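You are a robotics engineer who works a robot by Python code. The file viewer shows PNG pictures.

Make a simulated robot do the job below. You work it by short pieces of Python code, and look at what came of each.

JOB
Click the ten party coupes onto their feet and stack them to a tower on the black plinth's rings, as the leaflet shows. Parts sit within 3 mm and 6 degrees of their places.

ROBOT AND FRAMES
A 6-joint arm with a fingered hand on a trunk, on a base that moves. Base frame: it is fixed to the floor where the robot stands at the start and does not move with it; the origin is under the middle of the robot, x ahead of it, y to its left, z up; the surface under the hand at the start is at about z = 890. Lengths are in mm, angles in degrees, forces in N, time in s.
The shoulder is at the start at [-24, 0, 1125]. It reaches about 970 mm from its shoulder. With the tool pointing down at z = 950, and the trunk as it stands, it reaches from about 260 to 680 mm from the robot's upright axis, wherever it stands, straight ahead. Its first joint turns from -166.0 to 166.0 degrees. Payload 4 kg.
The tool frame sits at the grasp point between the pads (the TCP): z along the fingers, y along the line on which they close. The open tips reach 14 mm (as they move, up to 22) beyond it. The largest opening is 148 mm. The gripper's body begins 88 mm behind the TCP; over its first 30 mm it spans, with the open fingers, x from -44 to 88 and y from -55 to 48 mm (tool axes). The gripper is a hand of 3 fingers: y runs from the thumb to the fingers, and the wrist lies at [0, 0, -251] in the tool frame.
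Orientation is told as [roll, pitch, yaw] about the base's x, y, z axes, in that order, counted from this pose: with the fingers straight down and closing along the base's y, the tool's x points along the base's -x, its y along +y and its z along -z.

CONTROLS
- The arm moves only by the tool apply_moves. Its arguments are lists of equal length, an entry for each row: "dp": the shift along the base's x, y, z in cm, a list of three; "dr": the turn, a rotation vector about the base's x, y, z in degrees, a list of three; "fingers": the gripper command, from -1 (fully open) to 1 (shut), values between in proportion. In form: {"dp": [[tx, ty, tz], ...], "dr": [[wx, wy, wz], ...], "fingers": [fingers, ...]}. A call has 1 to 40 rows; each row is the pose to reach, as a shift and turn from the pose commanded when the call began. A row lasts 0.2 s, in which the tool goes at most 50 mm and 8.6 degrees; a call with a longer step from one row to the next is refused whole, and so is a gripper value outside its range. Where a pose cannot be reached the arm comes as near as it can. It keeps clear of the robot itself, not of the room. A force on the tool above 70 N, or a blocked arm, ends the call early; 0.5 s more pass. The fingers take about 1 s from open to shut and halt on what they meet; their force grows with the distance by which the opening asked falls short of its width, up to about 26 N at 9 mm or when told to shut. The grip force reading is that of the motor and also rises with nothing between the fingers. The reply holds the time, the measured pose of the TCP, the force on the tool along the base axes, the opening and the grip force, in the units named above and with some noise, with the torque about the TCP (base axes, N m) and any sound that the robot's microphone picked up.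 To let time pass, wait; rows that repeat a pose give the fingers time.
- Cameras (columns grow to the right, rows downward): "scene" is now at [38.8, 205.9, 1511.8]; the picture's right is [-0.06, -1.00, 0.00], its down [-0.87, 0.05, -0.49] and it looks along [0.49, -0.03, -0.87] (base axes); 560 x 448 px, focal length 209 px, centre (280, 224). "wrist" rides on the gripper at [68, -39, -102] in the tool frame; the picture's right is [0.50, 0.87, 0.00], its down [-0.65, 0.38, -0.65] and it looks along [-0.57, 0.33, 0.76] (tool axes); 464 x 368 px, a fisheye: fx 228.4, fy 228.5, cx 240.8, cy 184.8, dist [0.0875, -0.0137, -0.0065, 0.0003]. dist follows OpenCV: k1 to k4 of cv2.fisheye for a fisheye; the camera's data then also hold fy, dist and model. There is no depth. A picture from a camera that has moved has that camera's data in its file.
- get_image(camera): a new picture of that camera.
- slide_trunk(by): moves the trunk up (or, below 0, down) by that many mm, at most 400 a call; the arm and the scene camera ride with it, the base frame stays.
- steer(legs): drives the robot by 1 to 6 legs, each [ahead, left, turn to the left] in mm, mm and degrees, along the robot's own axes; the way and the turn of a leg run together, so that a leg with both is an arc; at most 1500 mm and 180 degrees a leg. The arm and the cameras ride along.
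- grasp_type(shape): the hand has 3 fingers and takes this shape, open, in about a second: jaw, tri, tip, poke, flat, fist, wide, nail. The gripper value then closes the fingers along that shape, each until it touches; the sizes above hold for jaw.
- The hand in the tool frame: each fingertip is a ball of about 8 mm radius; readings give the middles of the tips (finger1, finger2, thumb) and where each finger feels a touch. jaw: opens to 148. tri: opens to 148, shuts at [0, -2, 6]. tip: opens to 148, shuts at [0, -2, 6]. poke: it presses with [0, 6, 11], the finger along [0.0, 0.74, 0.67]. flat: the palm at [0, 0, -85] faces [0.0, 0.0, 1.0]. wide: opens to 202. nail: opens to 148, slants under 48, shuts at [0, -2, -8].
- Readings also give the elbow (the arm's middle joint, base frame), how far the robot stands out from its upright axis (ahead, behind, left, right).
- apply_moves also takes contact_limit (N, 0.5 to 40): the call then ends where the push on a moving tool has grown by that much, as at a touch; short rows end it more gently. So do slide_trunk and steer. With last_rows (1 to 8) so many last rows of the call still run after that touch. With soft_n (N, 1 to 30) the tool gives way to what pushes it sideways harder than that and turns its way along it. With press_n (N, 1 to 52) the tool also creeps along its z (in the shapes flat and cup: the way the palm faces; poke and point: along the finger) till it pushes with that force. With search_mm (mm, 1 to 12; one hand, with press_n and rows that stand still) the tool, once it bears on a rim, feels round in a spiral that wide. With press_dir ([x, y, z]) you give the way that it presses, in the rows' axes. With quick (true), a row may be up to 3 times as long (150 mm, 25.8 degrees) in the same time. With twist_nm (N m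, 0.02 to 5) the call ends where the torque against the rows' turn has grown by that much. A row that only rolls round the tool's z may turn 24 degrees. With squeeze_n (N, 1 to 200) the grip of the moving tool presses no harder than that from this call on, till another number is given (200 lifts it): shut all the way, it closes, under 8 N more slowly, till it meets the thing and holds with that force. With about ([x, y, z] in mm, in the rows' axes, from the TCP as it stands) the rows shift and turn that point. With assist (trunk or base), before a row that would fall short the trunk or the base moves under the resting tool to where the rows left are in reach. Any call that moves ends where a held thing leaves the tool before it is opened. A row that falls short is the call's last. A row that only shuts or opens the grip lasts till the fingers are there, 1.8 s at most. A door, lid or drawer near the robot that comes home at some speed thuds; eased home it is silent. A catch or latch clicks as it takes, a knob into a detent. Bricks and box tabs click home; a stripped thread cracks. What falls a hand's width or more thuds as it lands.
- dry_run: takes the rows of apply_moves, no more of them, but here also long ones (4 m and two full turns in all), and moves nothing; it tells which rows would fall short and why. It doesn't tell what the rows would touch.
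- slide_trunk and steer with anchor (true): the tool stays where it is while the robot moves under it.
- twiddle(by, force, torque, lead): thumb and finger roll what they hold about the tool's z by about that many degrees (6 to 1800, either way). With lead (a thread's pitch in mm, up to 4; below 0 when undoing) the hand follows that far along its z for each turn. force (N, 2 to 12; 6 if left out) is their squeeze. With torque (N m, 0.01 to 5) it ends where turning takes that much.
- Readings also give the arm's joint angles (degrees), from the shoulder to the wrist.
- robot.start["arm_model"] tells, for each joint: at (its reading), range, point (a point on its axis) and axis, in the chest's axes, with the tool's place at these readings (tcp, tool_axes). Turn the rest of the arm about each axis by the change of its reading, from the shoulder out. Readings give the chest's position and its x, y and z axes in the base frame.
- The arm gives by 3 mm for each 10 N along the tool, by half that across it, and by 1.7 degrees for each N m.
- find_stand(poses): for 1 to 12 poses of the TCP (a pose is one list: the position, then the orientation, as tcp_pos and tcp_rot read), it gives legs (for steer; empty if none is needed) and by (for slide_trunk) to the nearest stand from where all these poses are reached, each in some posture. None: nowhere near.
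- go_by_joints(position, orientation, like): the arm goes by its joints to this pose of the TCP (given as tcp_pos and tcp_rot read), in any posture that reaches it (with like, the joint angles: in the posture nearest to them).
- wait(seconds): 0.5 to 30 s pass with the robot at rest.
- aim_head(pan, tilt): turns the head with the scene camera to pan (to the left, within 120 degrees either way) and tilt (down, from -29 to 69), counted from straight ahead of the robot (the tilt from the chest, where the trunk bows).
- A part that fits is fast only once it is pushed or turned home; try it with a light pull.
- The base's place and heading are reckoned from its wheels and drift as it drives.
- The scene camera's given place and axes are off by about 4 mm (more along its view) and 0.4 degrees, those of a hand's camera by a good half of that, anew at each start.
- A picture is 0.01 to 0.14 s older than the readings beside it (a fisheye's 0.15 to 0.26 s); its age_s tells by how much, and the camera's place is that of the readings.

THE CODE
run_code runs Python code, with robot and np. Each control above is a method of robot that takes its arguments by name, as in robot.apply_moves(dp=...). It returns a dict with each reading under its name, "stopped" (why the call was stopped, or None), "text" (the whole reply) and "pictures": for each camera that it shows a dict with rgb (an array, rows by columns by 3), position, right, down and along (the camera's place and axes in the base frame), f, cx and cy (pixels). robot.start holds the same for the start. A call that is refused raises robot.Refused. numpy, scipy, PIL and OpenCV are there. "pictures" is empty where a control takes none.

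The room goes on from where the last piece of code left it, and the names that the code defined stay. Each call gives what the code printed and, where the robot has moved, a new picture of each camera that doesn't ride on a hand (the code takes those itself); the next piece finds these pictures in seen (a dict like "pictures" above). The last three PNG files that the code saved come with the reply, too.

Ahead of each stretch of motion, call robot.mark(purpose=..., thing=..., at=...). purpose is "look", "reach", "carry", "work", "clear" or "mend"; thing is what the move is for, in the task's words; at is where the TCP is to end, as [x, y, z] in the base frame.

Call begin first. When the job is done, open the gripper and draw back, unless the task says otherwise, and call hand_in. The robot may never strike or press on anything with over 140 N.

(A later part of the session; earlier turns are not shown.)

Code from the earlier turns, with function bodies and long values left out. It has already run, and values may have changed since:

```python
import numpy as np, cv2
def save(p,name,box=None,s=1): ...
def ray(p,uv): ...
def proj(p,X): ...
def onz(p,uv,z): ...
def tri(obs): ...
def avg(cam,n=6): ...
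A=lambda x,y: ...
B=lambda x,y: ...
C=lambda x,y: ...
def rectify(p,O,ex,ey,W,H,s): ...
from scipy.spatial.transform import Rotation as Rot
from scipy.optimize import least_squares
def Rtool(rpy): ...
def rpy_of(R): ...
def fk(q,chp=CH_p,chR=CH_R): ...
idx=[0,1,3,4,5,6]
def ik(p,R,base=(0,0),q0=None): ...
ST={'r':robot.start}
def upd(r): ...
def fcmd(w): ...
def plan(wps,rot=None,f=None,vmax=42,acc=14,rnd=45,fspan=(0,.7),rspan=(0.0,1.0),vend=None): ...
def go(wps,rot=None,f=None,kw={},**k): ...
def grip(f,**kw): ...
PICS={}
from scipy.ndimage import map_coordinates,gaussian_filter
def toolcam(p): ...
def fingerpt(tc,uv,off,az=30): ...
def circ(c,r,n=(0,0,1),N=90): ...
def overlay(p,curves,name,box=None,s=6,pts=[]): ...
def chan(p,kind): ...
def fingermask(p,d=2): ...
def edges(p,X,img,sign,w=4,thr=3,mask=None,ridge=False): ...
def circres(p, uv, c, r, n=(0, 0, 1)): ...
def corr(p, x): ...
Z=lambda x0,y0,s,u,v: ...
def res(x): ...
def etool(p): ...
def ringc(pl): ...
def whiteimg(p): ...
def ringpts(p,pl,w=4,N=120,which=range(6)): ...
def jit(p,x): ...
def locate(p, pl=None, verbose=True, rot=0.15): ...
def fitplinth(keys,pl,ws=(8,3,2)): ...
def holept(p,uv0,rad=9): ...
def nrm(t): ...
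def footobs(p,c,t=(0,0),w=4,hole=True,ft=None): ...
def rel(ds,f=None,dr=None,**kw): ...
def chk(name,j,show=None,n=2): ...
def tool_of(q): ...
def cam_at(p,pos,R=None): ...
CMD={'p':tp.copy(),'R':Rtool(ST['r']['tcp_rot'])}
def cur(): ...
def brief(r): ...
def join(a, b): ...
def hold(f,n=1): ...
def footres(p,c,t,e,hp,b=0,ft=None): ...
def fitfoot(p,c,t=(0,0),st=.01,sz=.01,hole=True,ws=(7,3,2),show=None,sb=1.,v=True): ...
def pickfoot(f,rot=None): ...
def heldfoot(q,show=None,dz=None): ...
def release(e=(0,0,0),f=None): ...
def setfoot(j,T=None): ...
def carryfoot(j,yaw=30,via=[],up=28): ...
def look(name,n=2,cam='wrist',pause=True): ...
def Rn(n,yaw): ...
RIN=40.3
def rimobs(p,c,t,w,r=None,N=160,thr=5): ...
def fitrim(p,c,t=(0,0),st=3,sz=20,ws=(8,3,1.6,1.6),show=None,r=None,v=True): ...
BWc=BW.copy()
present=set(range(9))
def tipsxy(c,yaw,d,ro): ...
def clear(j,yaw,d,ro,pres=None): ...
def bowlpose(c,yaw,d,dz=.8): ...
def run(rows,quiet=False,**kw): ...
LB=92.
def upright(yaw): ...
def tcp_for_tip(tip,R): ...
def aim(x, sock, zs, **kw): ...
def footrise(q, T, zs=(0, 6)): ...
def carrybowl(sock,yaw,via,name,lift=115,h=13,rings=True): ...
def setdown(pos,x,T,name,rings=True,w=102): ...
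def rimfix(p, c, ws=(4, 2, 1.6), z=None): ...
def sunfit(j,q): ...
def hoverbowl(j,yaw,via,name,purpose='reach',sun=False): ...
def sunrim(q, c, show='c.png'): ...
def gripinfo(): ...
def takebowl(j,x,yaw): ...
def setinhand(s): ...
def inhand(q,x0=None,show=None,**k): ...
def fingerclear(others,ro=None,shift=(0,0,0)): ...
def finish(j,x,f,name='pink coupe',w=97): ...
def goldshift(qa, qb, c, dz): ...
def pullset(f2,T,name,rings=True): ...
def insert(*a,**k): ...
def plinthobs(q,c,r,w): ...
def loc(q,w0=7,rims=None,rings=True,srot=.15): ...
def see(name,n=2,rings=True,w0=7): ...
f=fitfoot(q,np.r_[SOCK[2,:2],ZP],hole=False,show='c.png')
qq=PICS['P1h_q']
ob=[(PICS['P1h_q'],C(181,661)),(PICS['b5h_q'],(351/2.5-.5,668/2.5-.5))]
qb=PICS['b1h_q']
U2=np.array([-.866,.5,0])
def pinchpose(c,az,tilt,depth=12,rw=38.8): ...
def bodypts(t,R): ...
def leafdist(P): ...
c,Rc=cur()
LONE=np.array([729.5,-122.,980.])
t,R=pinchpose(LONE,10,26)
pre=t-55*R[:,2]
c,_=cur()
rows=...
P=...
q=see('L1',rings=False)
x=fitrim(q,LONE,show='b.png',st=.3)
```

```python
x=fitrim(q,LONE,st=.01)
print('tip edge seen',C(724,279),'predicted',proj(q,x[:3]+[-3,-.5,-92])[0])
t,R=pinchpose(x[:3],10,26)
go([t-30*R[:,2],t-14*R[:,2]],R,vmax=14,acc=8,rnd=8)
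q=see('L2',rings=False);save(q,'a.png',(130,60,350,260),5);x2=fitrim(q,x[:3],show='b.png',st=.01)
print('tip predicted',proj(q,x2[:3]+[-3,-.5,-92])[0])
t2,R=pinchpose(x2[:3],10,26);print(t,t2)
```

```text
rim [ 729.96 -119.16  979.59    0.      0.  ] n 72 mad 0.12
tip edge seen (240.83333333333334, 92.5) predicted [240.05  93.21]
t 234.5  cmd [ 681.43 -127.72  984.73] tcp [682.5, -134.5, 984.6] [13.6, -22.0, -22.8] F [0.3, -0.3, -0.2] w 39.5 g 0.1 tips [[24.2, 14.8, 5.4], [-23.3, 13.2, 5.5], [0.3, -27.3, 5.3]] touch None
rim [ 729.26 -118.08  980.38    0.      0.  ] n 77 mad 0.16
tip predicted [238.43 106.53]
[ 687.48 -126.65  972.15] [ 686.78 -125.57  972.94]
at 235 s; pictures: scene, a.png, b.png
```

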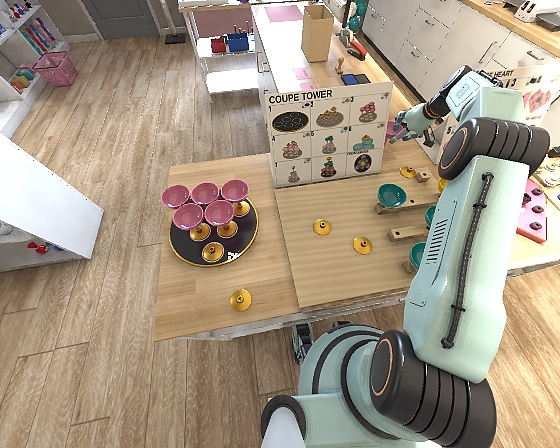

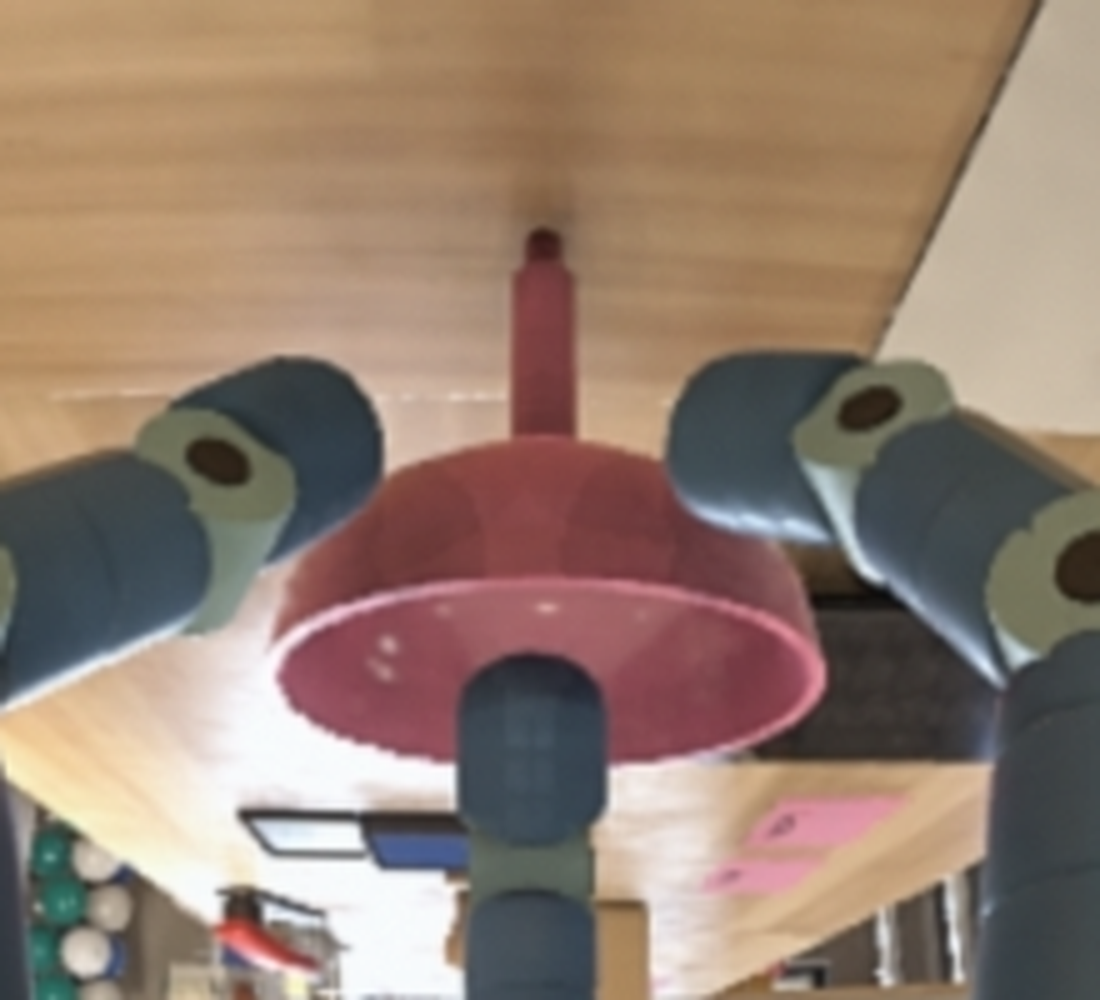

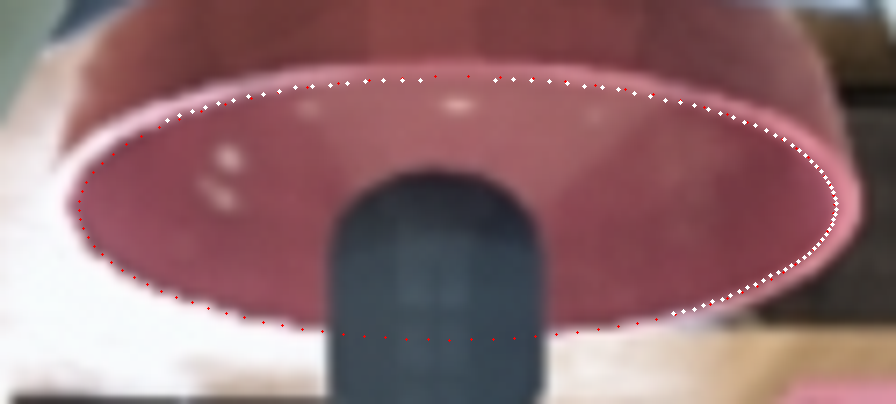

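```python
t2,R=pinchpose(np.array([728.4,-118.3,980.6]),10,26);c,_=cur();d=t2-c
r=rel([d*.4,d*.8,d])
assert not r.get('touch')
r=rel([[0,0,0]]*4,f=[fcmd(26),fcmd(16),fcmd(8),1.],squeeze_n=16)
q=see('L3',rings=False);save(q,'a.png',(130,60,350,260),5);brief(ST['r'])
```

```text
t 236.1  cmd [ 685.92 -125.79  973.16] tcp [687.0, -132.8, 973.7] [13.6, -22.0, -22.8] F [-0.1, 0.8, -0.4] w 39.5 g 0.0 tips [[24.2, 14.8, 5.4], [-23.3, 13.2, 5.5], [0.3, -27.3, 5.3]] touch None
t 238.2  cmd [ 685.92 -125.79  973.16] tcp [686.5, -132.4, 975.2] [13.8, -22.0, -22.7] F [0.02, -0.21, 0.2] w 19.3 g 15.7 tips [[10.1, 3.2, 2.5], [-10.3, 3.9, 3.4], [0.3, -10.2, 1.5]] touch [[4.0, 4.3, 0.4], [-5.7, 1.5, 1.9], [-4.5, -7.3, 2.0]]
t 238.7  cmd [ 685.92 -125.79  973.16] tcp [686.5, -132.4, 975.1] [13.8, -22.0, -22.7] F [-0.03, -0.22, 1.31] w 18.7 g 16.2 tips [[10.1, 3.2, 2.5], [-10.3, 3.9, 3.4], [0.3, -10.2, 1.5]] touch [[2.7, 3.7, 1.9], [-6.2, 0.7, 2.3], [-3.9, -7.3, 2.8]]
at 239 s; pictures: scene, a.png
```

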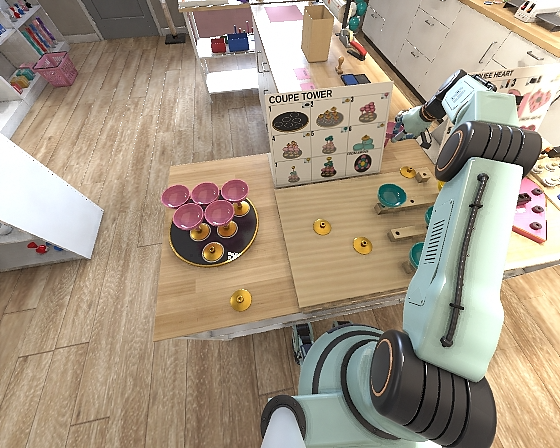

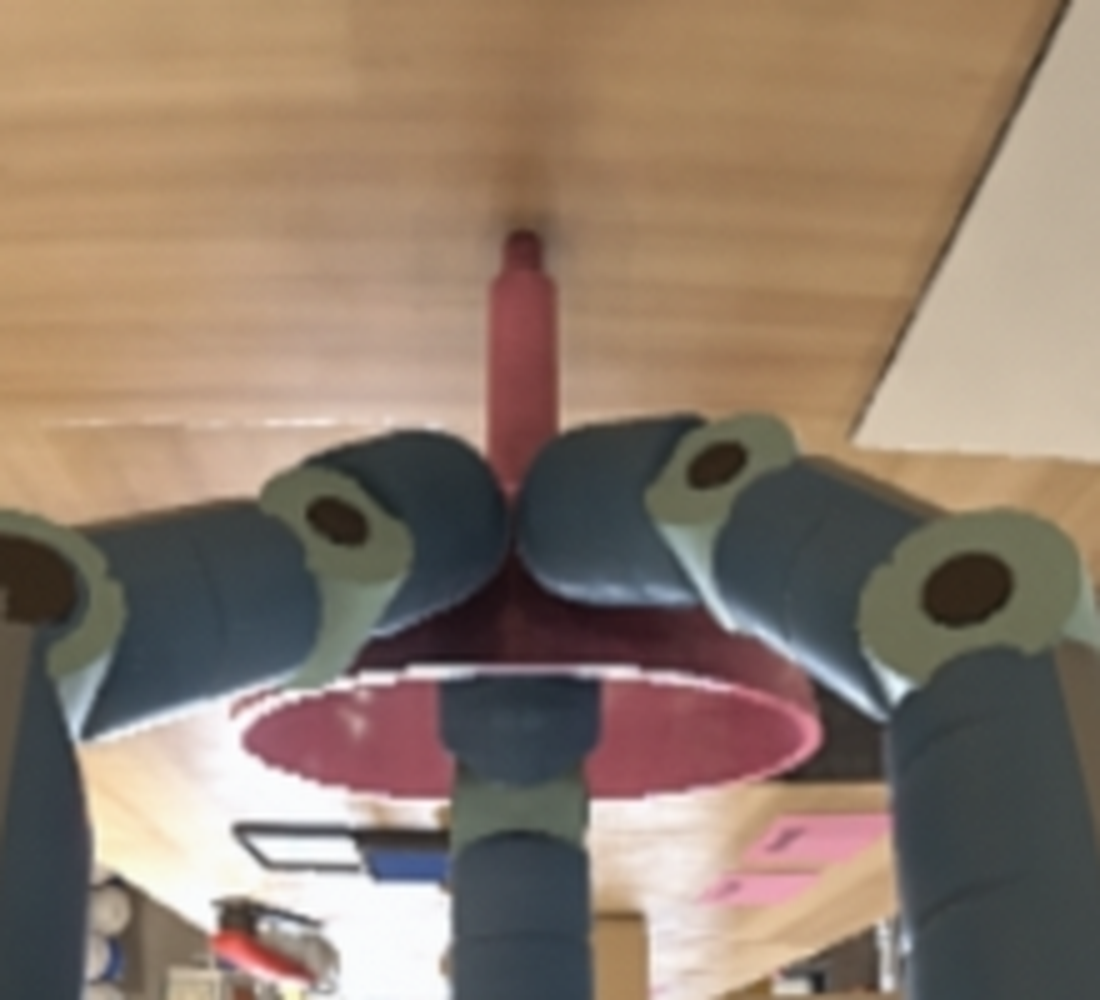

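```python
robot.mark(purpose='carry',thing='lone pink coupe bowl',at=[283,-235,985])
rel([[0,0,2],[0,0,6],[-1,0,13],[-3,0,22],[-5,0,28],[-6,0,30]])
q=see('L4',rings=False);save(q,'a.png',(150,70,330,250),6);brief(ST['r'])
```

```text
t 240.4  cmd [ 679.92 -125.79 1003.16] tcp [679.9, -132.5, 1005.5] [13.7, -22.1, -22.7] F [0.1, 0.7, 0.2] w 18.0 g 16.1 tips [[7.3, 3.8, 2.8], [-9.4, 5.0, 2.8], [0.3, -10.2, 1.5]] touch [[2.2, 5.1, 1.9], [-6.2, 2.2, 1.8], [-5.0, -7.4, 2.6]]
t 240.9  cmd [ 679.92 -125.79 1003.16] tcp [680.1, -132.4, 1005.3] [13.7, -22.1, -22.7] F [0.13, -0.06, -0.16] w 18.0 g 16.1 tips [[7.3, 3.8, 2.8], [-9.4, 5.0, 2.8], [-0.7, -10.7, 2.8]] touch [[2.9, 5.0, 2.3], [-5.7, 1.5, 2.8], [-4.5, -6.7, 3.1]]
at 241 s; pictures: scene, a.png
```

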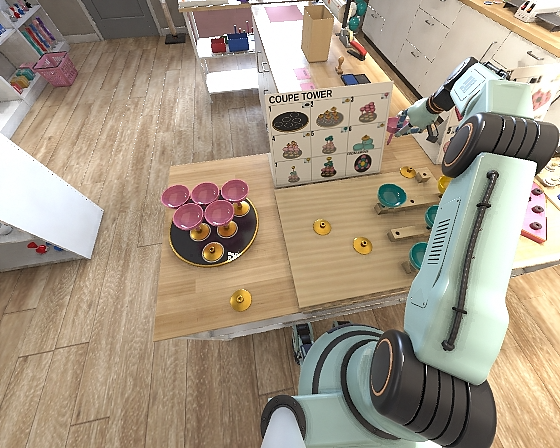

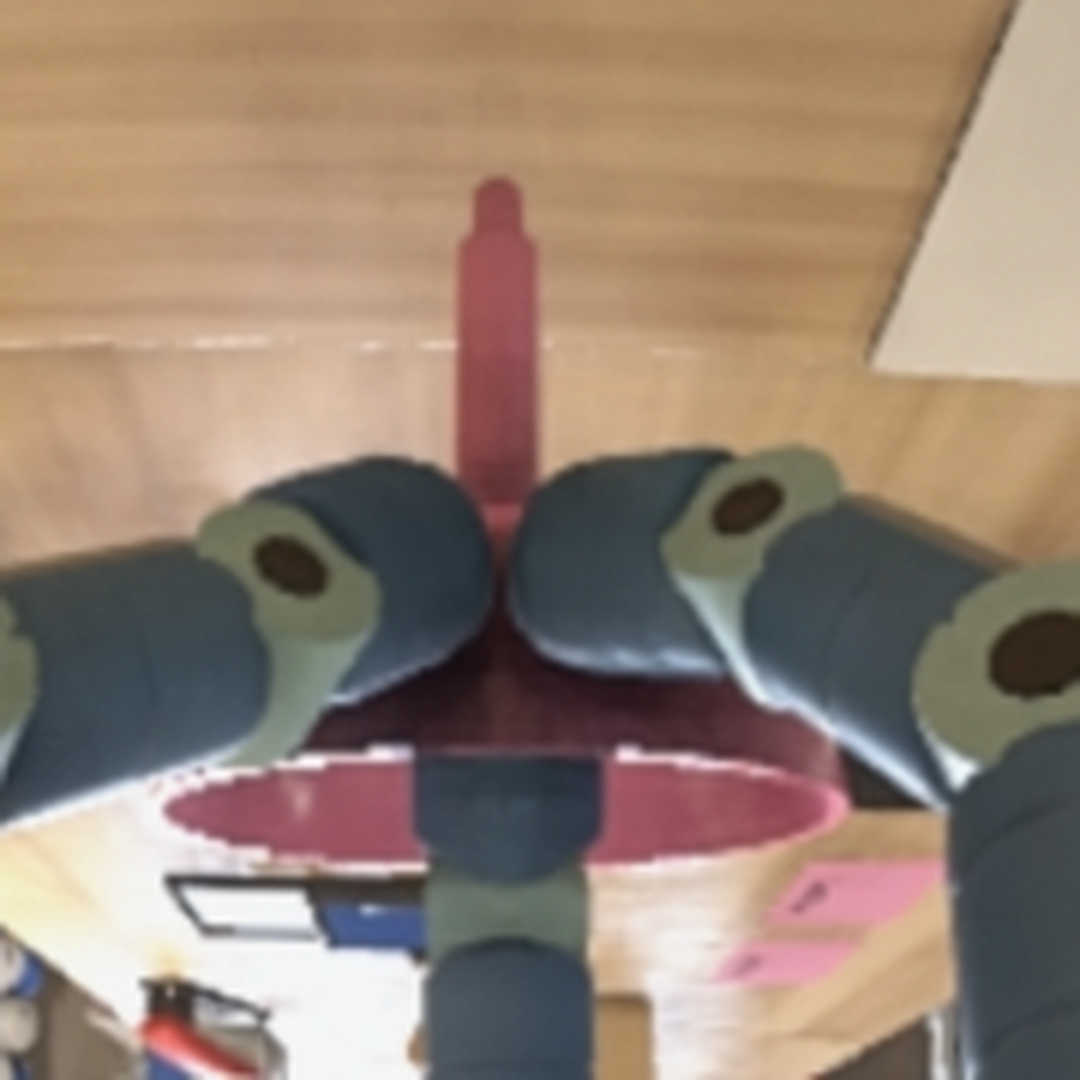

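```python
def pegtip(q,guess,rad=14):
    I=q['rgb'].astype(float);m=gaussian_filter((I[...,0]+I[...,2]-2*I[...,1])/(I.sum(2)+30)*200,.5)
    u0,v0=[int(round(a)) for a in guess];sub=m[v0-rad:v0+rad,u0-10:u0+11];th=(np.percentile(sub,97)+np.percentile(sub,20))/2
    rows=np.where((sub>th).sum(1)>=2)[0];v=rows[0];w=np.clip((sub[v+3:v+7]-th)/4+.5,0,1).sum(0);u=w@np.arange(21)/w.sum()
    col=map_coordinates(sub,[np.arange(v-3,v+3,.1),np.full(60,u)],order=1);vv=v-3+.1*np.argmax(col>th)
    return np.array([u0-10+u,v0-rad+vv])
def pinchfit(q,c0,n0,tipuv,show='b.png'):
    x=np.r_[c0,np.degrees(np.arctan(n0[:2]/n0[2]))];c,R=cur();pin=c+R@(U2*1.9+[0,0,3])
    def tipedge(x):
        n=nrm(x[3:]);P=circ(x[:3]-n*LB,3.0,n,24);u=proj(q,P);return np.array([proj(q,x[:3]-n*LB)[0,0],u[:,1].min()])
    def wall(x):
        n=nrm(x[3:]);d=pin-x[:3];h=d@n;return [np.linalg.norm(d-h*n)-39.2,h+11]
    s=least_squares(lambda x:np.r_[(tipedge(x)-tipuv)/.3,np.array(wall(x))/[1.,2.5],(x[:3]-c0)/15],x);x=s.x
    ST['nospec']=False
    for w in (5,3,2):
        e=rimobs(q,x[:3],x[3:],w)
        s=least_squares(lambda x:np.r_[circres(q,e,x[:3],RIN,nrm(x[3:]))/1.2,(tipedge(x)-tipuv)/.15,np.array(wall(x))/[1.5,3.]],x,loss='soft_l1');x=s.x
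    ST['nospec']=True;n=nrm(x[3:]);print('pinch fit',x,'n',len(e),'mad',np.median(abs(s.fun))*1.2,'tip res',s.fun[-4:-2]*.15,'wall',wall(x),'tip',x[:3]-n*LB)
    overlay(q,[circ(x[:3],RIN,n),circ(x[:3]-n*LB,3,n,16),circ(x[:3]-n*(LB-9),5.5,n,24)],show,(150,70,330,250),5,pts=e)
    ST['bo']=R.T@(x[:3]-c);ST['bn']=R.T@n;return x
tp_=pegtip(q,(232.5,99));print(tp_)
x=pinchfit(q,np.array([722,-118,1008.]),nrm((4,1)),tp_)
qq=PICS['P1l_q'];d=ray(qq,(618/2.5-.5,265/2.5-.5))[0]
for z in (922,926,930): print(z,onz(qq,(618/2.5-.5,265/2.5-.5),z))
```

```text
[232.5  99.6]
pinch fit [ 723.09 -121.82 1006.92    8.6     1.56] n 123 mad 0.12101028580189484 tip res [ 0.05 -0.03] wall [np.float64(-0.16958354175719847), np.float64(-0.6556310862669967)] tip [ 709.34 -124.3   915.98]
922 [[298.06 -19.26 922.  ]]
926 [[296.54 -19.01 926.  ]]
930 [[295.02 -18.77 930.  ]]
at 241 s; pictures: b.png
```

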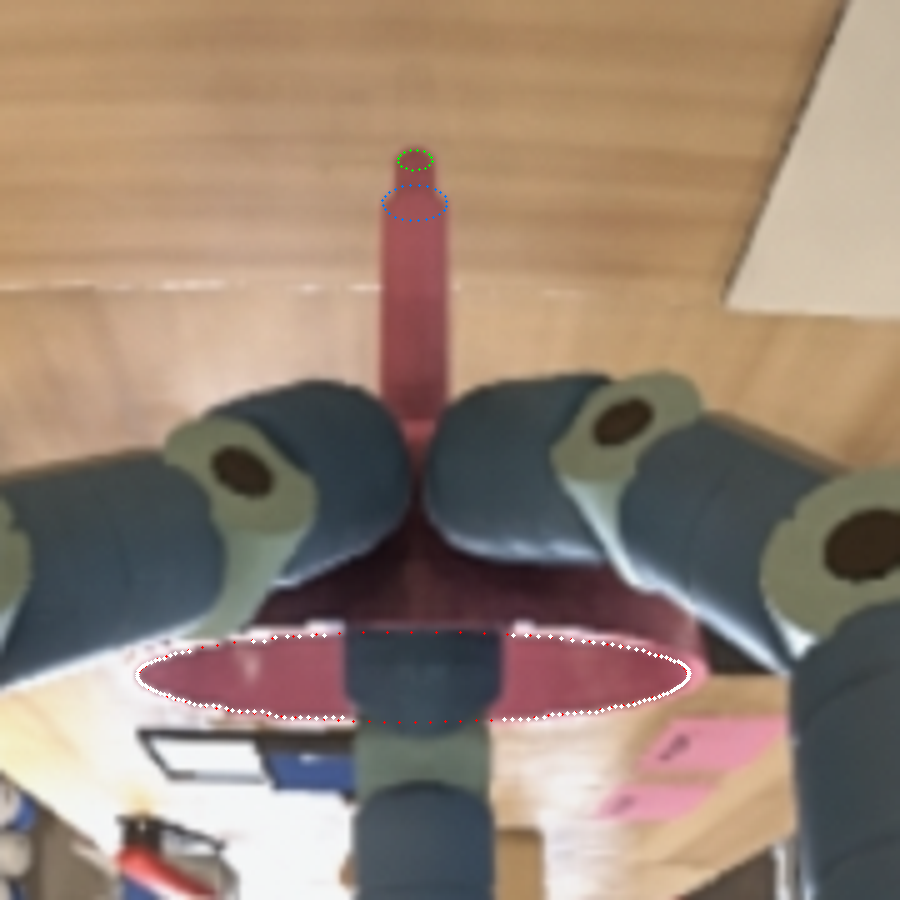

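```python
def uprightR(R):
    n=R@ST['bn'];a=np.cross(n,[0,0,1]);s=np.linalg.norm(a)
    return Rot.from_rotvec(a/(s+1e-12)*np.arctan2(s,n[2])).as_matrix()@R
HOLE=np.array([324.4,-228.1,923.5])
c,Rc=cur();R=Rot.from_rotvec([0,0,np.radians(-5)]).as_matrix()@uprightR(Rc)
t=tcp_for_tip(HOLE+[0,0,14],R);print(t,ik(t,R,(-19.5,156)))
rows=plan([c+[-45,-5,50],(520,-170,1105),t+[0,0,85],t],R,rnd=45,vmax=32,acc=7,rspan=(.05,.7))
P=[];
for d,r_ in zip(rows['dp'],rows['dr']):
    pp=c+10*np.array(d);RR=Rot.from_rotvec(np.radians(r_)).as_matrix()@Rc;rc=pp+RR@ST['bo'];tip=rc-LB*(RR@ST['bn'])
    P.append([leafdist(bodypts(pp,RR)),*tip,np.linalg.norm(tip[:2]-BWc[2,:2])])
print(np.round(P))
print(robot.dry_run(**rows)['text'])
```

```text
[ 282.11 -228.19 1019.23] (array([  66.,   19.,  114.,   57.,   48., -172.]), np.float64(8.1))
[[  45.  706. -125.  920.  294.]
 [  55.  698. -126.  928.  286.]
 [  71.  686. -127.  942.  274.]
 [  78.  668. -130.  960.  256.]
 [  96.  644. -138.  977.  230.]
 [ 121.  617. -147.  990.  202.]
 [ 148.  591. -157. 1003.  174.]
 [ 176.  563. -166. 1014.  145.]
 [ 204.  535. -174. 1020.  115.]
 [ 230.  505. -182. 1021.   85.]
 [ 257.  475. -190. 1022.   55.]
 [ 283.  446. -198. 1022.   26.]
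 [ 310.  416. -205. 1023.   14.]
 [ 337.  386. -213. 1023.   41.]
 [ 363.  355. -221. 1021.   72.]
 [ 378.  331. -227. 1006.   97.]
 [ 372.  324. -228.  982.  103.]
 [ 364.  324. -228.  962.  103.]
 [ 359.  324. -228.  949.  103.]
 [ 356.  324. -228.  940.  103.]
 [ 355.  324. -228.  937.  103.]]
would fall short: row 21 (row 21: joint 6 at its end (1 is at the shoulder); short by 5.0 mm and 1.0 degrees; another posture of the arm reaches the last pose; with assist the robot looks for a place from which the rows are in reach)
fingertips at the last pose, as now bent (base frame): [[279.0, -228.0, 1016.0], [293.0, -235.0, 1024.0], [280.0, -245.0, 1014.0]]
at 241 s; pictures: scene
```

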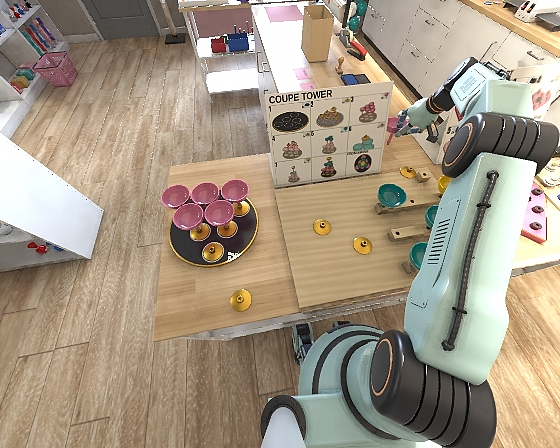

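```python
def fingerpts(t,R,ro=10):
    P=[]
    for a in np.radians([30,150,270]):
        e=np.array([np.cos(a),np.sin(a),0]);dip=ro*.7+19;pip=ro*.35+44
        K=np.array([e*ro+[0,0,5],e*dip+[0,0,-14],e*pip+[0,0,-45],e*36+[0,0,-92]])
        for i in range(3): P+=[K[i]+(K[i+1]-K[i])*u for u in np.linspace(0,1,6)]
    P+=[[70,-41,-102],[85,-50,-110],[60,-60,-105],[80,-25,-105]]
    return np.array(P)@R.T+t
def bowldist(P,cs):
    o=[]
    for c in cs:
        d=P-c;r=np.linalg.norm(d[:,:2],axis=1);h=d[:,2]
        o.append(np.where(h>0,np.hypot(np.maximum(r-42,0),h),np.hypot(r,h)-42).min()-10)
    return min(o)
Ru=uprightR(Rc)
for nm,Hh in [('h5',HOLE),('block',np.array([531,-204,923.5])),('h1',np.array([414.5,-112.3,923.5])),('h8',np.array([218.4,-240.2,923.5]))]:
    for da in (0,-10,-20,-30,-40,-50):
        R=Rot.from_rotvec([0,0,np.radians(da)]).as_matrix()@Ru;t=tcp_for_tip(Hh-[0,0,24],R)
        print(nm,da,round(bowldist(fingerpts(t,R,24),[BWc[k] for k in present]),1),round(leafdist(bodypts(t,R))),ik(t,R,(-19.5,156)))
print(onz(PICS['b1h_q'],(431/2.5-.5,515/2.5-.5),923.5))
```

```text
h5 0 46.9 346 (array([  65.,   25.,  110.,   54.,   49., -172.]), np.float64(26.5))
h5 -10 35.2 343 (array([  64.,   22.,  117.,   62.,   41., -172.]), np.float64(17.7))
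h5 -20 22.1 339 (array([  62.,   18.,  123.,   72.,   34., -172.]), np.float64(11.2))
h5 -30 7.5 335 (array([  59.,   16.,  128.,   82.,   27., -172.]), np.float64(7.0))
h5 -40 -7.2 330 (array([  55.,   14.,  131.,   94.,   19., -172.]), np.float64(5.4))
h5 -50 -16.9 320 (array([  50.,   12.,  133.,  107.,   11., -172.]), np.float64(6.8))
block 0 -7.7 183 (array([  46.,   34.,   92.,   56.,   41., -156.]), np.float64(0.0))
block -10 -11.8 179 (array([  43.,   31.,   98.,   60.,   32., -150.]), np.float64(0.0))
block -20 -20.4 174 (array([  40.,   29.,  102.,   62.,   24., -142.]), np.float64(0.0))
block -30 -22.6 168 (array([  37.,   27.,  104.,   59.,   16., -129.]), np.float64(0.0))
block -40 -17.1 153 (array([ 33.,  26., 105.,  36.,   9., -96.]), np.float64(0.0))
block -50 -9.9 136 (array([ 29.,  27., 105., -21.,   9., -28.]), np.float64(0.0))
h1 0 -7.6 223 (array([  47.,   18.,  121.,   67.,   36., -172.]), np.float64(12.6))
h1 -10 -13.1 222 (array([  45.,   15.,  126.,   77.,   29., -172.]), np.float64(7.9))
h1 -20 -21.5 220 (array([  41.,   13.,  130.,   89.,   21., -172.]), np.float64(5.9))
h1 -30 -23.4 217 (array([  36.,   11.,  132.,  101.,   13., -172.]), np.float64(6.8))
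h1 -40 -17.5 213 (array([ 31.,  11., 134., -31.,  -7., -28.]), np.float64(0.0))
h1 -50 -16.7 209 (array([ 25.,  11., 133.,  52.,  -7., -97.]), np.float64(0.0))
h8 0 110.0 444 (array([  76.,   23.,  112.,   45.,   54., -172.]), np.float64(55.8))
h8 -10 107.3 441 (array([  76.,   20.,  119.,   52.,   48., -172.]), np.float64(43.5))
h8 -20 103.9 438 (array([  76.,   17.,  125.,   60.,   41., -172.]), np.float64(33.3))
h8 -30 87.7 434 (array([  75.,   13.,  131.,   70.,   35., -172.]), np.float64(25.3))
h8 -40 73.8 429 (array([  72.,   11.,  136.,   80.,   28., -172.]), np.float64(19.5))
h8 -50 63.3 421 (array([  67.,    8.,  139.,   93.,   21., -172.]), np.float64(16.2))
[[ 530.94 -204.73  923.5 ]]
at 241 s; pictures: none, as the robot has not moved
```

```python
HOLE=np.array([298.,-19.3,923.5])
for da in (-65,-75,-85,-95):
    R=Rot.from_rotvec([0,0,np.radians(da)]).as_matrix()@Ru;t=tcp_for_tip(HOLE-[0,0,24],R)
    print(da,round(bowldist(fingerpts(t,R,24),[BWc[k] for k in present]),1),ik(t,R,(-19.5,156),[0,10,0,130,-60,25,0]))
def planabout(wps,R1,**k):
    # path of the held bowl's tip, hand turning about it
    c,Rc=cur();off=ST['bo']-LB*ST['bn'];tip0=c+Rc@off;CMD['p']=tip0
    rows=plan(wps,R1,**k);CMD['p']=c;dp=[]
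    for d,r_ in zip(rows['dp'],rows['dr']):
        RR=Rot.from_rotvec(np.radians(r_)).as_matrix()@Rc;dp.append(((tip0+10*np.array(d)-RR@off-c)/10).round(4).tolist())
    rows['dp']=dp;return rows
R=Rot.from_rotvec([0,0,np.radians(-85)]).as_matrix()@Ru
c,Rc=cur()
rows=planabout([(680,-135,975),(580,-150,1025),(400,-80,1025),HOLE+[0,0,85],HOLE+[0,0,14]],R,rnd=45,vmax=28,acc=7,rspan=(.2,.62))
q0=ST['r']['joint angles']
for d,r_ in zip(rows['dp'],rows['dr']):
    pp=c+10*np.array(d);RR=Rot.from_rotvec(np.radians(r_)).as_matrix()@Rc;rc=pp+RR@ST['bo'];tip=rc-LB*(RR@ST['bn'])
    j,err=ik(pp,RR,(-19.5,156),q0);q0=np.zeros(7);q0[idx]=j
    print(round(leafdist(bodypts(pp,RR))),np.round(tip),np.round(np.degrees(np.arccos((RR@ST['bn'])[2]))),j,err)
print(robot.dry_run(**rows)['text'],np.linalg.norm(np.diff(rows['dp'],axis=0),axis=1).max())
```

```text
-65 11.7 (array([  5.,  -0., 147., -80.,  26.,  65.]), np.float64(23.7))
-75 25.9 (array([  1.,   2., 147., -78.,  31.,  75.]), np.float64(3.3))
-85 38.7 (array([ -1.,   5., 143., -68.,  37.,  76.]), np.float64(0.0))
-95 42.0 (array([ -2.,   8., 137., -59.,  42.,  77.]), np.float64(0.0))
44 [ 708. -125.  919.] 9.0 [  27.   52.   46.   23.   55. -106.] 0.0
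51 [ 704. -126.  927.] 9.0 [  27.   51.   47.   23.   56. -106.] 0.0
62 [ 697. -129.  940.] 9.0 [  28.   50.   48.   23.   56. -106.] 0.0
78 [ 688. -132.  957.] 9.0 [  28.   47.   50.   23.   57. -107.] 0.0
84 [ 674. -135.  972.] 9.0 [  29.   44.   53.   23.   57. -108.] 0.0
93 [ 657. -138.  985.] 9.0 [  30.   41.   57.   24.   57. -110.] 0.0
105 [ 639. -141.  995.] 9.0 [  31.   38.   62.   25.   56. -111.] 0.0
118 [ 620. -144. 1005.] 8.0 [  31.   32.   71.   23.   49. -104.] 0.0
131 [ 601. -146. 1013.] 7.0 [ 30.  27.  79.  20.  43. -95.] 0.0
144 [ 581. -145. 1020.] 7.0 [ 29.  22.  86.  15.  38. -84.] 0.0
156 [ 561. -141. 1024.] 6.0 [ 28.  18.  92.   8.  34. -70.] 0.0
168 [ 540. -135. 1025.] 5.0 [ 25.  15.  97.  -2.  31. -54.] 0.0
178 [ 521. -127. 1025.] 4.0 [ 23.  12. 102. -13.  31. -35.] 0.0
190 [ 501. -119. 1025.] 3.0 [ 20.  10. 105. -24.  32. -16.] 0.0
203 [ 481. -112. 1025.] 2.0 [ 17.   8. 108. -32.  35.   0.] 0.0
208 [ 461. -104. 1025.] 2.0 [ 14.   7. 109. -38.  39.  14.] 0.0
212 [ 442.  -96. 1025.] 1.0 [ 11.   7. 111. -41.  44.  26.] 0.0
220 [ 422.  -88. 1025.] 0.0 [  9.   6. 112. -43.  48.  33.] 0.0
235 [ 403.  -79. 1024.] 0.0 [  8.   3. 116. -44.  47.  35.] 0.0
250 [ 384.  -70. 1022.] 0.0 [  7.   0. 120. -44.  47.  37.] 0.0
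264 [ 366.  -59. 1019.] 0.0 [  6.  -2. 123. -45.  47.  40.] 0.0
277 [ 348.  -49. 1017.] 0.0 [  4.  -4. 127. -46.  47.  42.] 0.0
290 [ 330.  -38. 1013.] 0.0 [  3.  -7. 130. -47.  48.  44.] 0.0
300 [ 313.  -28. 1006.] 0.0 [  1.  -8. 134. -48.  48.  47.] 0.0
302 [301. -21. 990.] 0.0 [ -1.  -8. 137. -50.  46.  52.] 0.0
295 [298. -19. 971.] 0.0 [ -1.  -6. 139. -53.  44.  56.] 0.0
288 [298. -19. 957.] 0.0 [ -1.  -4. 140. -55.  42.  60.] 0.0
283 [298. -19. 946.] 0.0 [ -1.  -3. 140. -57.  41.  63.] 0.0
280 [298. -19. 940.] 0.0 [ -1.  -2. 141. -59.  40.  64.] 0.0
279 [298. -19. 938.] 0.0 [ -1.  -2. 141. -59.  40.  65.] 0.0
every row is in reach
fingertips at the last pose, as now bent (base frame): [[297.0, 20.0, 1016.0], [293.0, 5.0, 1024.0], [281.0, 16.0, 1014.0]] 2.1797723390299275
at 241 s; pictures: scene
```

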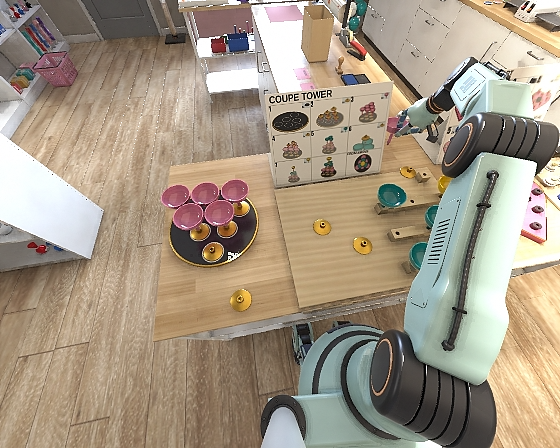

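```python
R=Rot.from_rotvec([0,0,np.radians(-93)]).as_matrix()@Ru
rows=planabout([(680,-135,975),(580,-150,1025),(400,-80,1025),HOLE+[0,0,85],HOLE+[0,0,16]],R,rnd=45,vmax=28,acc=7,rspan=(.2,.66))
robot.mark(purpose='carry',thing='lone pink coupe bowl',at=tcp_for_tip(HOLE-[0,0,22],R).tolist())
run(rows)
q=see('L5',rings=False);save(q,'a.png',None,2.5);save(q,'c.png',(180,50,290,160),8)
c,R=cur();tp_=pegtip(q,(232.5,97));print(tp_);x=pinchfit(q,c+R@ST['bo'],R@ST['bn'],tp_)
```

```text
t 247.4  cmd [ 296.43   22.96 1021.23] tcp [296.0, 16.8, 1022.6] [18.9, -29.6, -117.9] F [0.4, -0.1, 0.0] w 18.6 g 16.0 tips [[8.7, 5.0, 2.2], [-9.5, 5.6, 2.9], [-0.7, -10.7, 2.8]] touch [[2.8, 5.1, 2.0], [-5.2, 3.1, 2.5], [-4.5, -7.9, 2.9]]
[232.5 101.3]
pinch fit [ 297.59  -18.08 1032.67   -0.01    1.73] n 125 mad 0.21074224087194793 tip res [-0.08 -0.02] wall [np.float64(-1.0280085994544592), np.float64(-0.6774822785573473)] tip [297.6  -20.85 940.71]
at 248 s; pictures: scene, a.png, c.png, b.png
```

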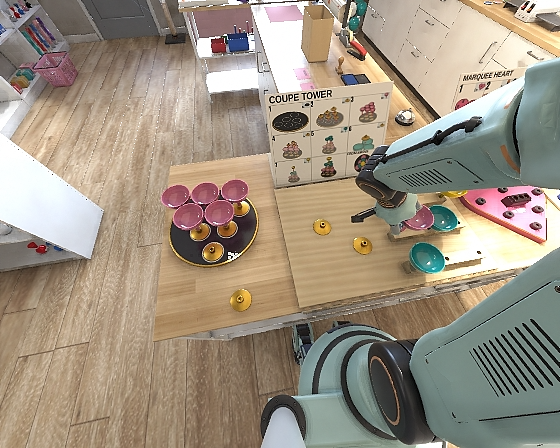

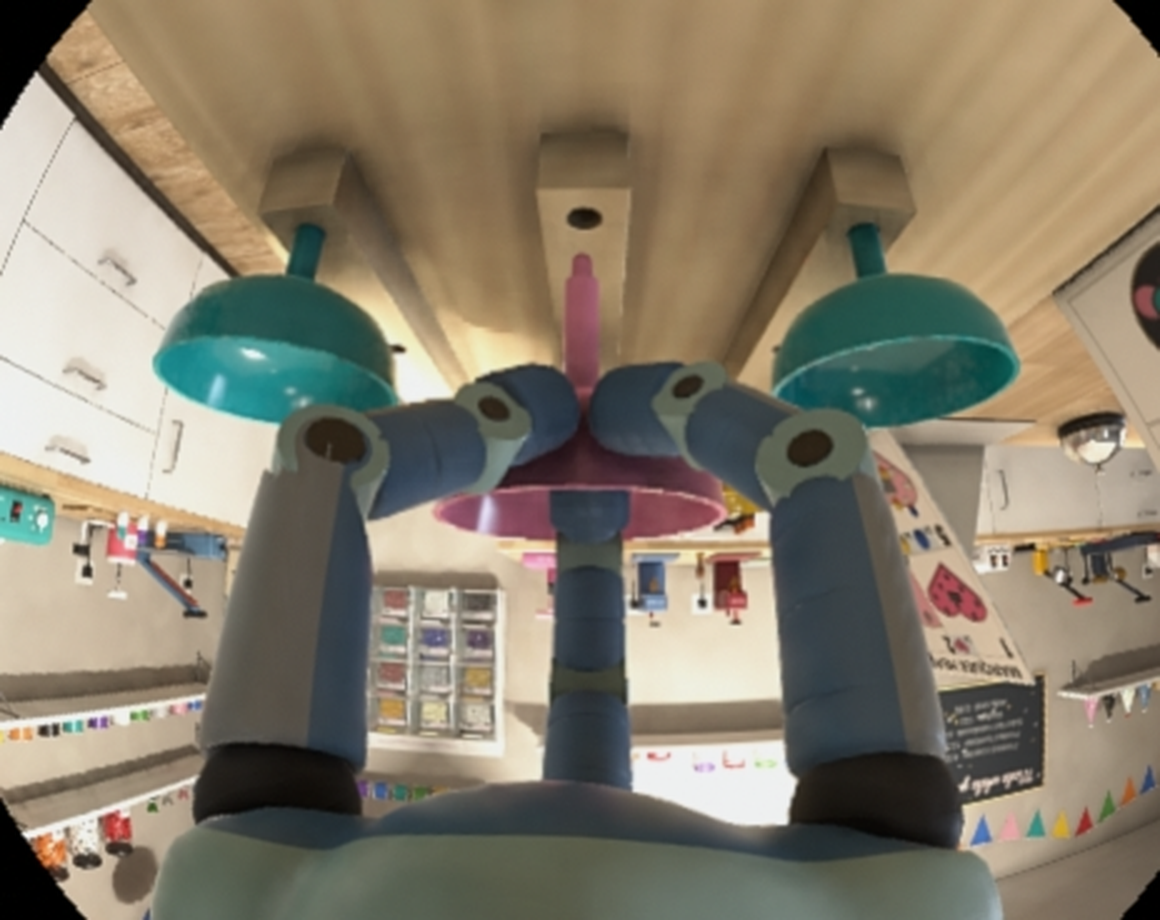

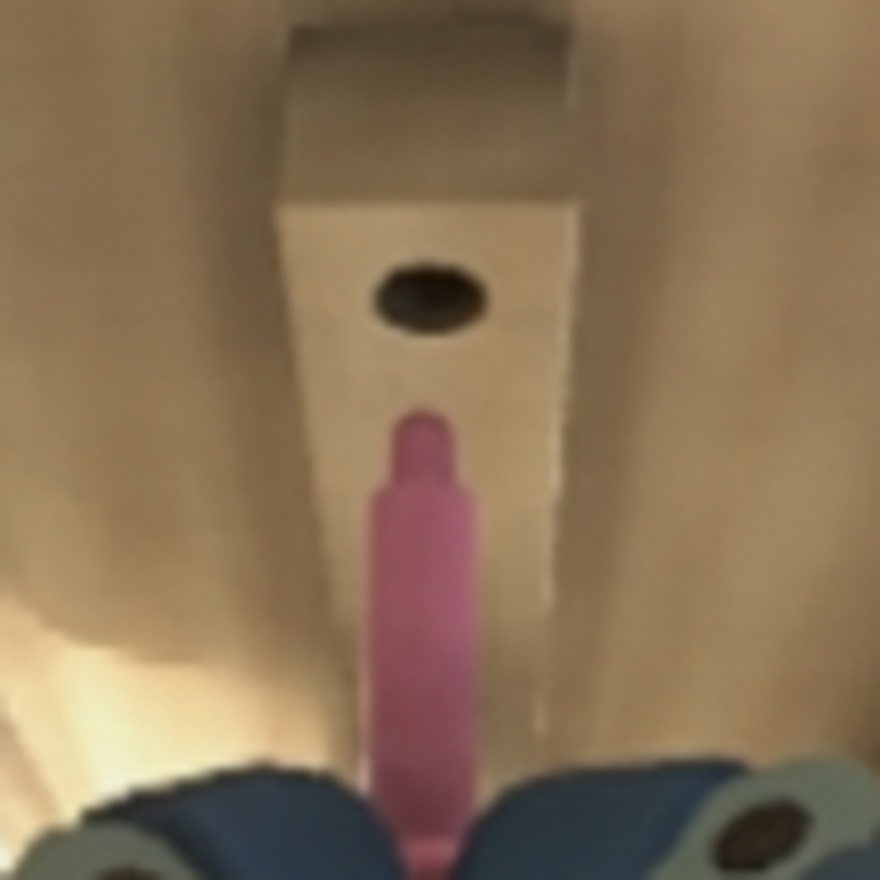

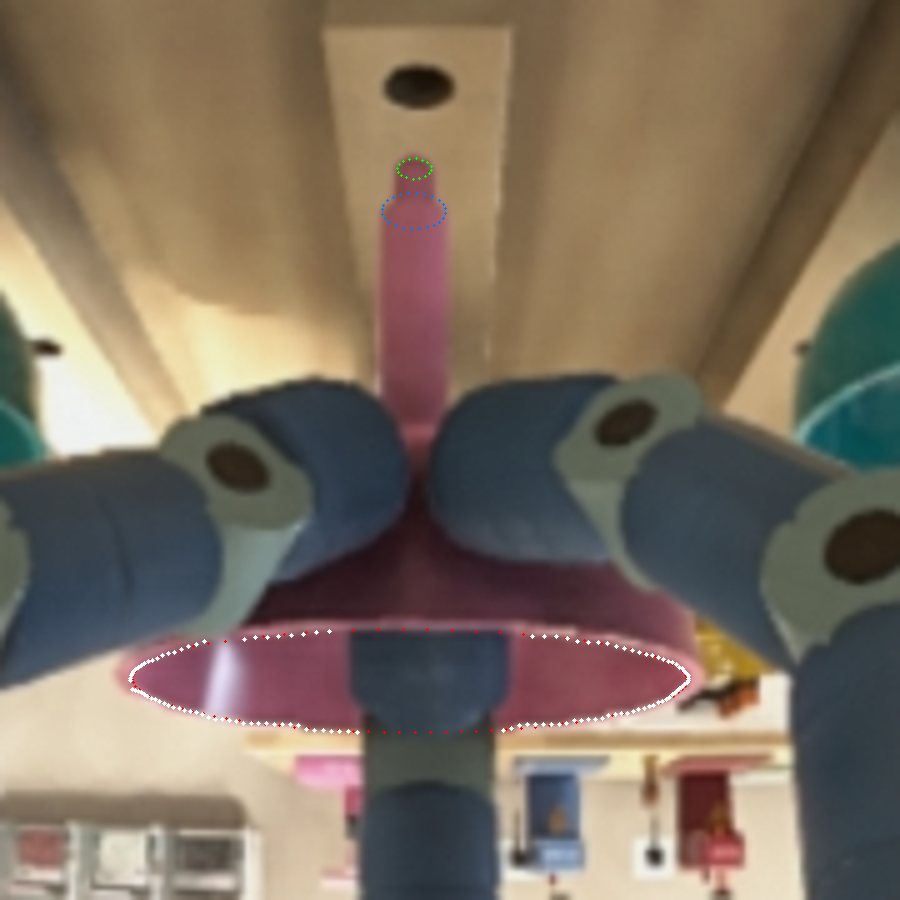

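```python
hu=(233.4,86.75)
ya=fitrim(q,BWc[0],st=.01,ws=(5,3,1.6));yb=fitrim(q,BWc[6],st=.01,ws=(5,3,1.6));print(BWc[0],BWc[6])
zoff=(ya[2]+yb[2])/2-990.5
top=(233,50+205/8-.5);bot=(233,50+22/8-.5);Bp=onz(q,bot,898.7+zoff)[0];d_=ray(q,top)[0];k=np.linalg.norm(Bp[:2]-q['position'][:2])/np.linalg.norm(d_[:2]);print('rack top',q['position']+k*d_,zoff)
for z in (922,923.5,925): print(onz(q,hu,z+zoff))
```

```text
rim [401.12  -5.3  990.9    0.    -0.  ] n 113 mad 0.10
rim [193.27 -30.76 989.31  -0.    -0.  ] n 27 mad 0.12
[402.02  -8.04 990.7 ] [195.42 -31.96 990.7 ]
rack top [296.09  -1.14 925.68] -0.39799592467215916
[[298.32 -21.64 921.6 ]]
[[298.16 -19.76 923.1 ]]
[[298.   -17.89 924.6 ]]
at 248 s; pictures: none, as the robot has not moved
```

```python
HOLE=np.array([298.1,-18.0,924.7])
aim(x,HOLE,[10,5,0,-3,-5])
q=see('L6',rings=False);save(q,'c.png',(190,70,280,160),10)
c,R=cur();overlay(q,[circ(HOLE,6.4,N=40),circ(c+R@(ST['bo']-(LB-9)*ST['bn']),5.5,N=30)],'a.png',(190,70,280,160),10)
```

```text
t 249.4  cmd [ 296.94   23.37 1001.5 ] tcp [297.8, 16.6, 1002.2] [18.1, -28.1, -117.8] F [-0.5, -1.1, -0.7] w 17.7 g 16.1 tips [[8.7, 5.0, 2.2], [-9.5, 5.6, 2.9], [-0.7, -10.7, 2.8]] touch [[3.4, 5.3, 2.0], [-4.6, 3.0, 1.1], [-4.6, -7.8, 2.2]]
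at 250 s; pictures: scene, c.png, a.png
```

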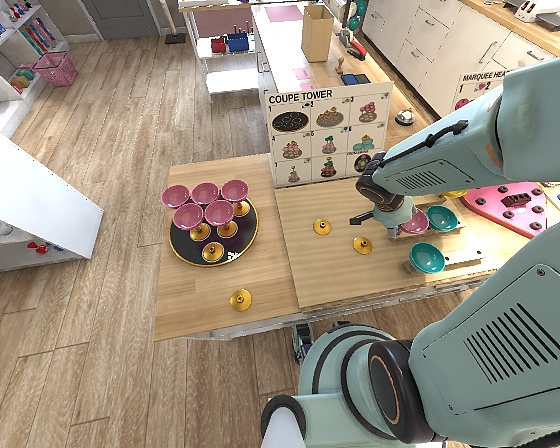

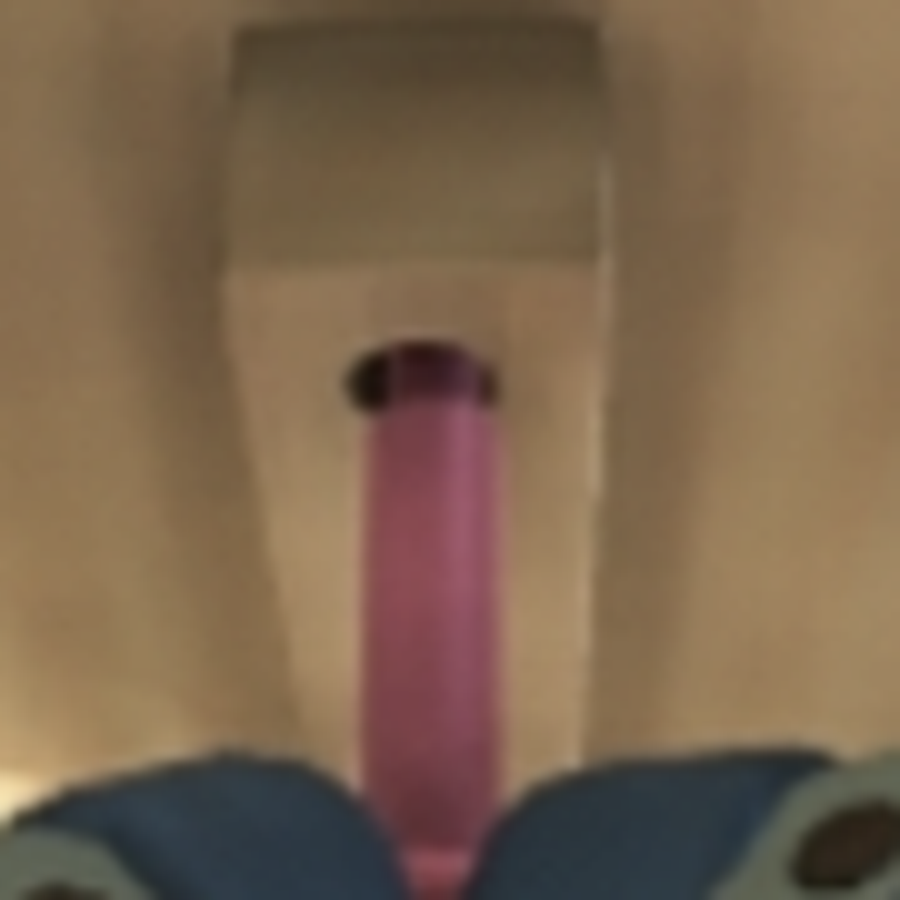

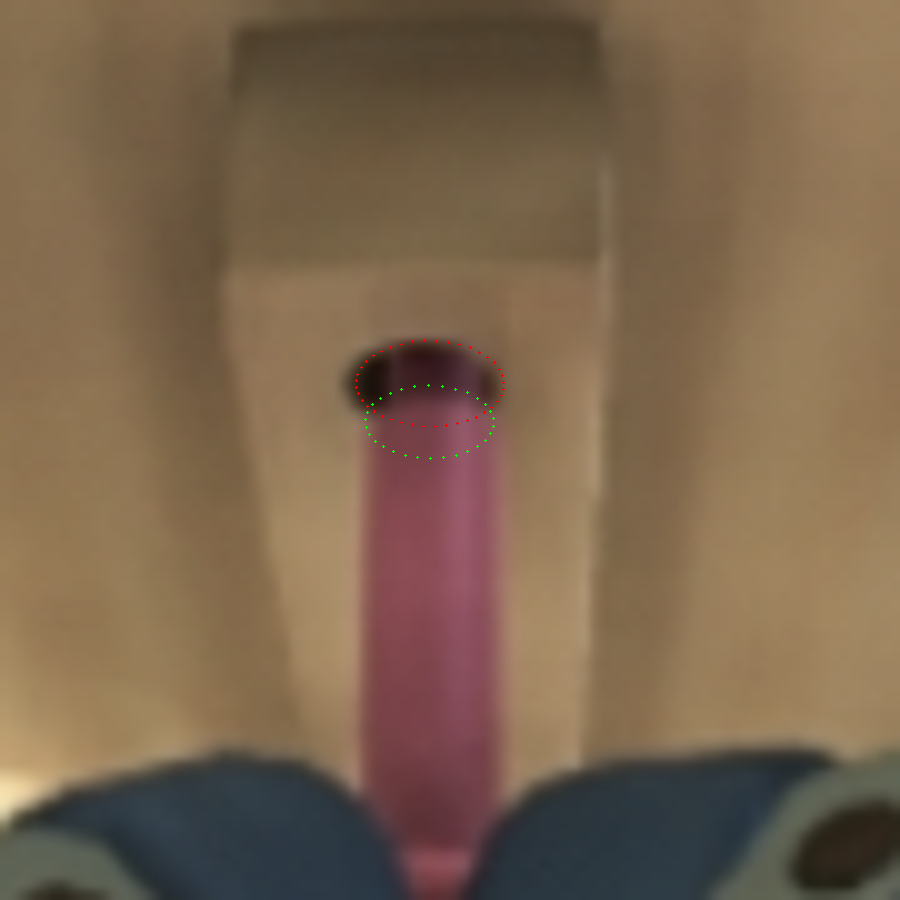

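```python
d=np.array([-.9,.5,0])
r=rel([d+[0,0,z] for z in (-1,-3,-5,-8,-12,-16,-19,-20.5)],contact_limit=2)
q=see('L7',rings=False);save(q,'c.png',(170,80,300,230),6)
c,R=cur();overlay(q,[circ(c+R@ST['bo'],RIN,R@ST['bn'])],'a.png',(150,120,320,240),5)
```

```text
t 252.1  cmd [296.04  23.87 981.  ] tcp [295.6, 16.7, 981.6] [18.1, -28.1, -117.8] F [0.1, -0.7, -0.4] w 17.4 g 16.7 tips [[8.7, 5.0, 2.2], [-9.5, 5.6, 2.9], [-0.7, -10.7, 2.8]] touch [[2.6, 3.9, 2.1], [-5.3, 2.8, 1.9], [-5.0, -7.5, 3.7]]
at 253 s; pictures: scene, c.png, a.png
```

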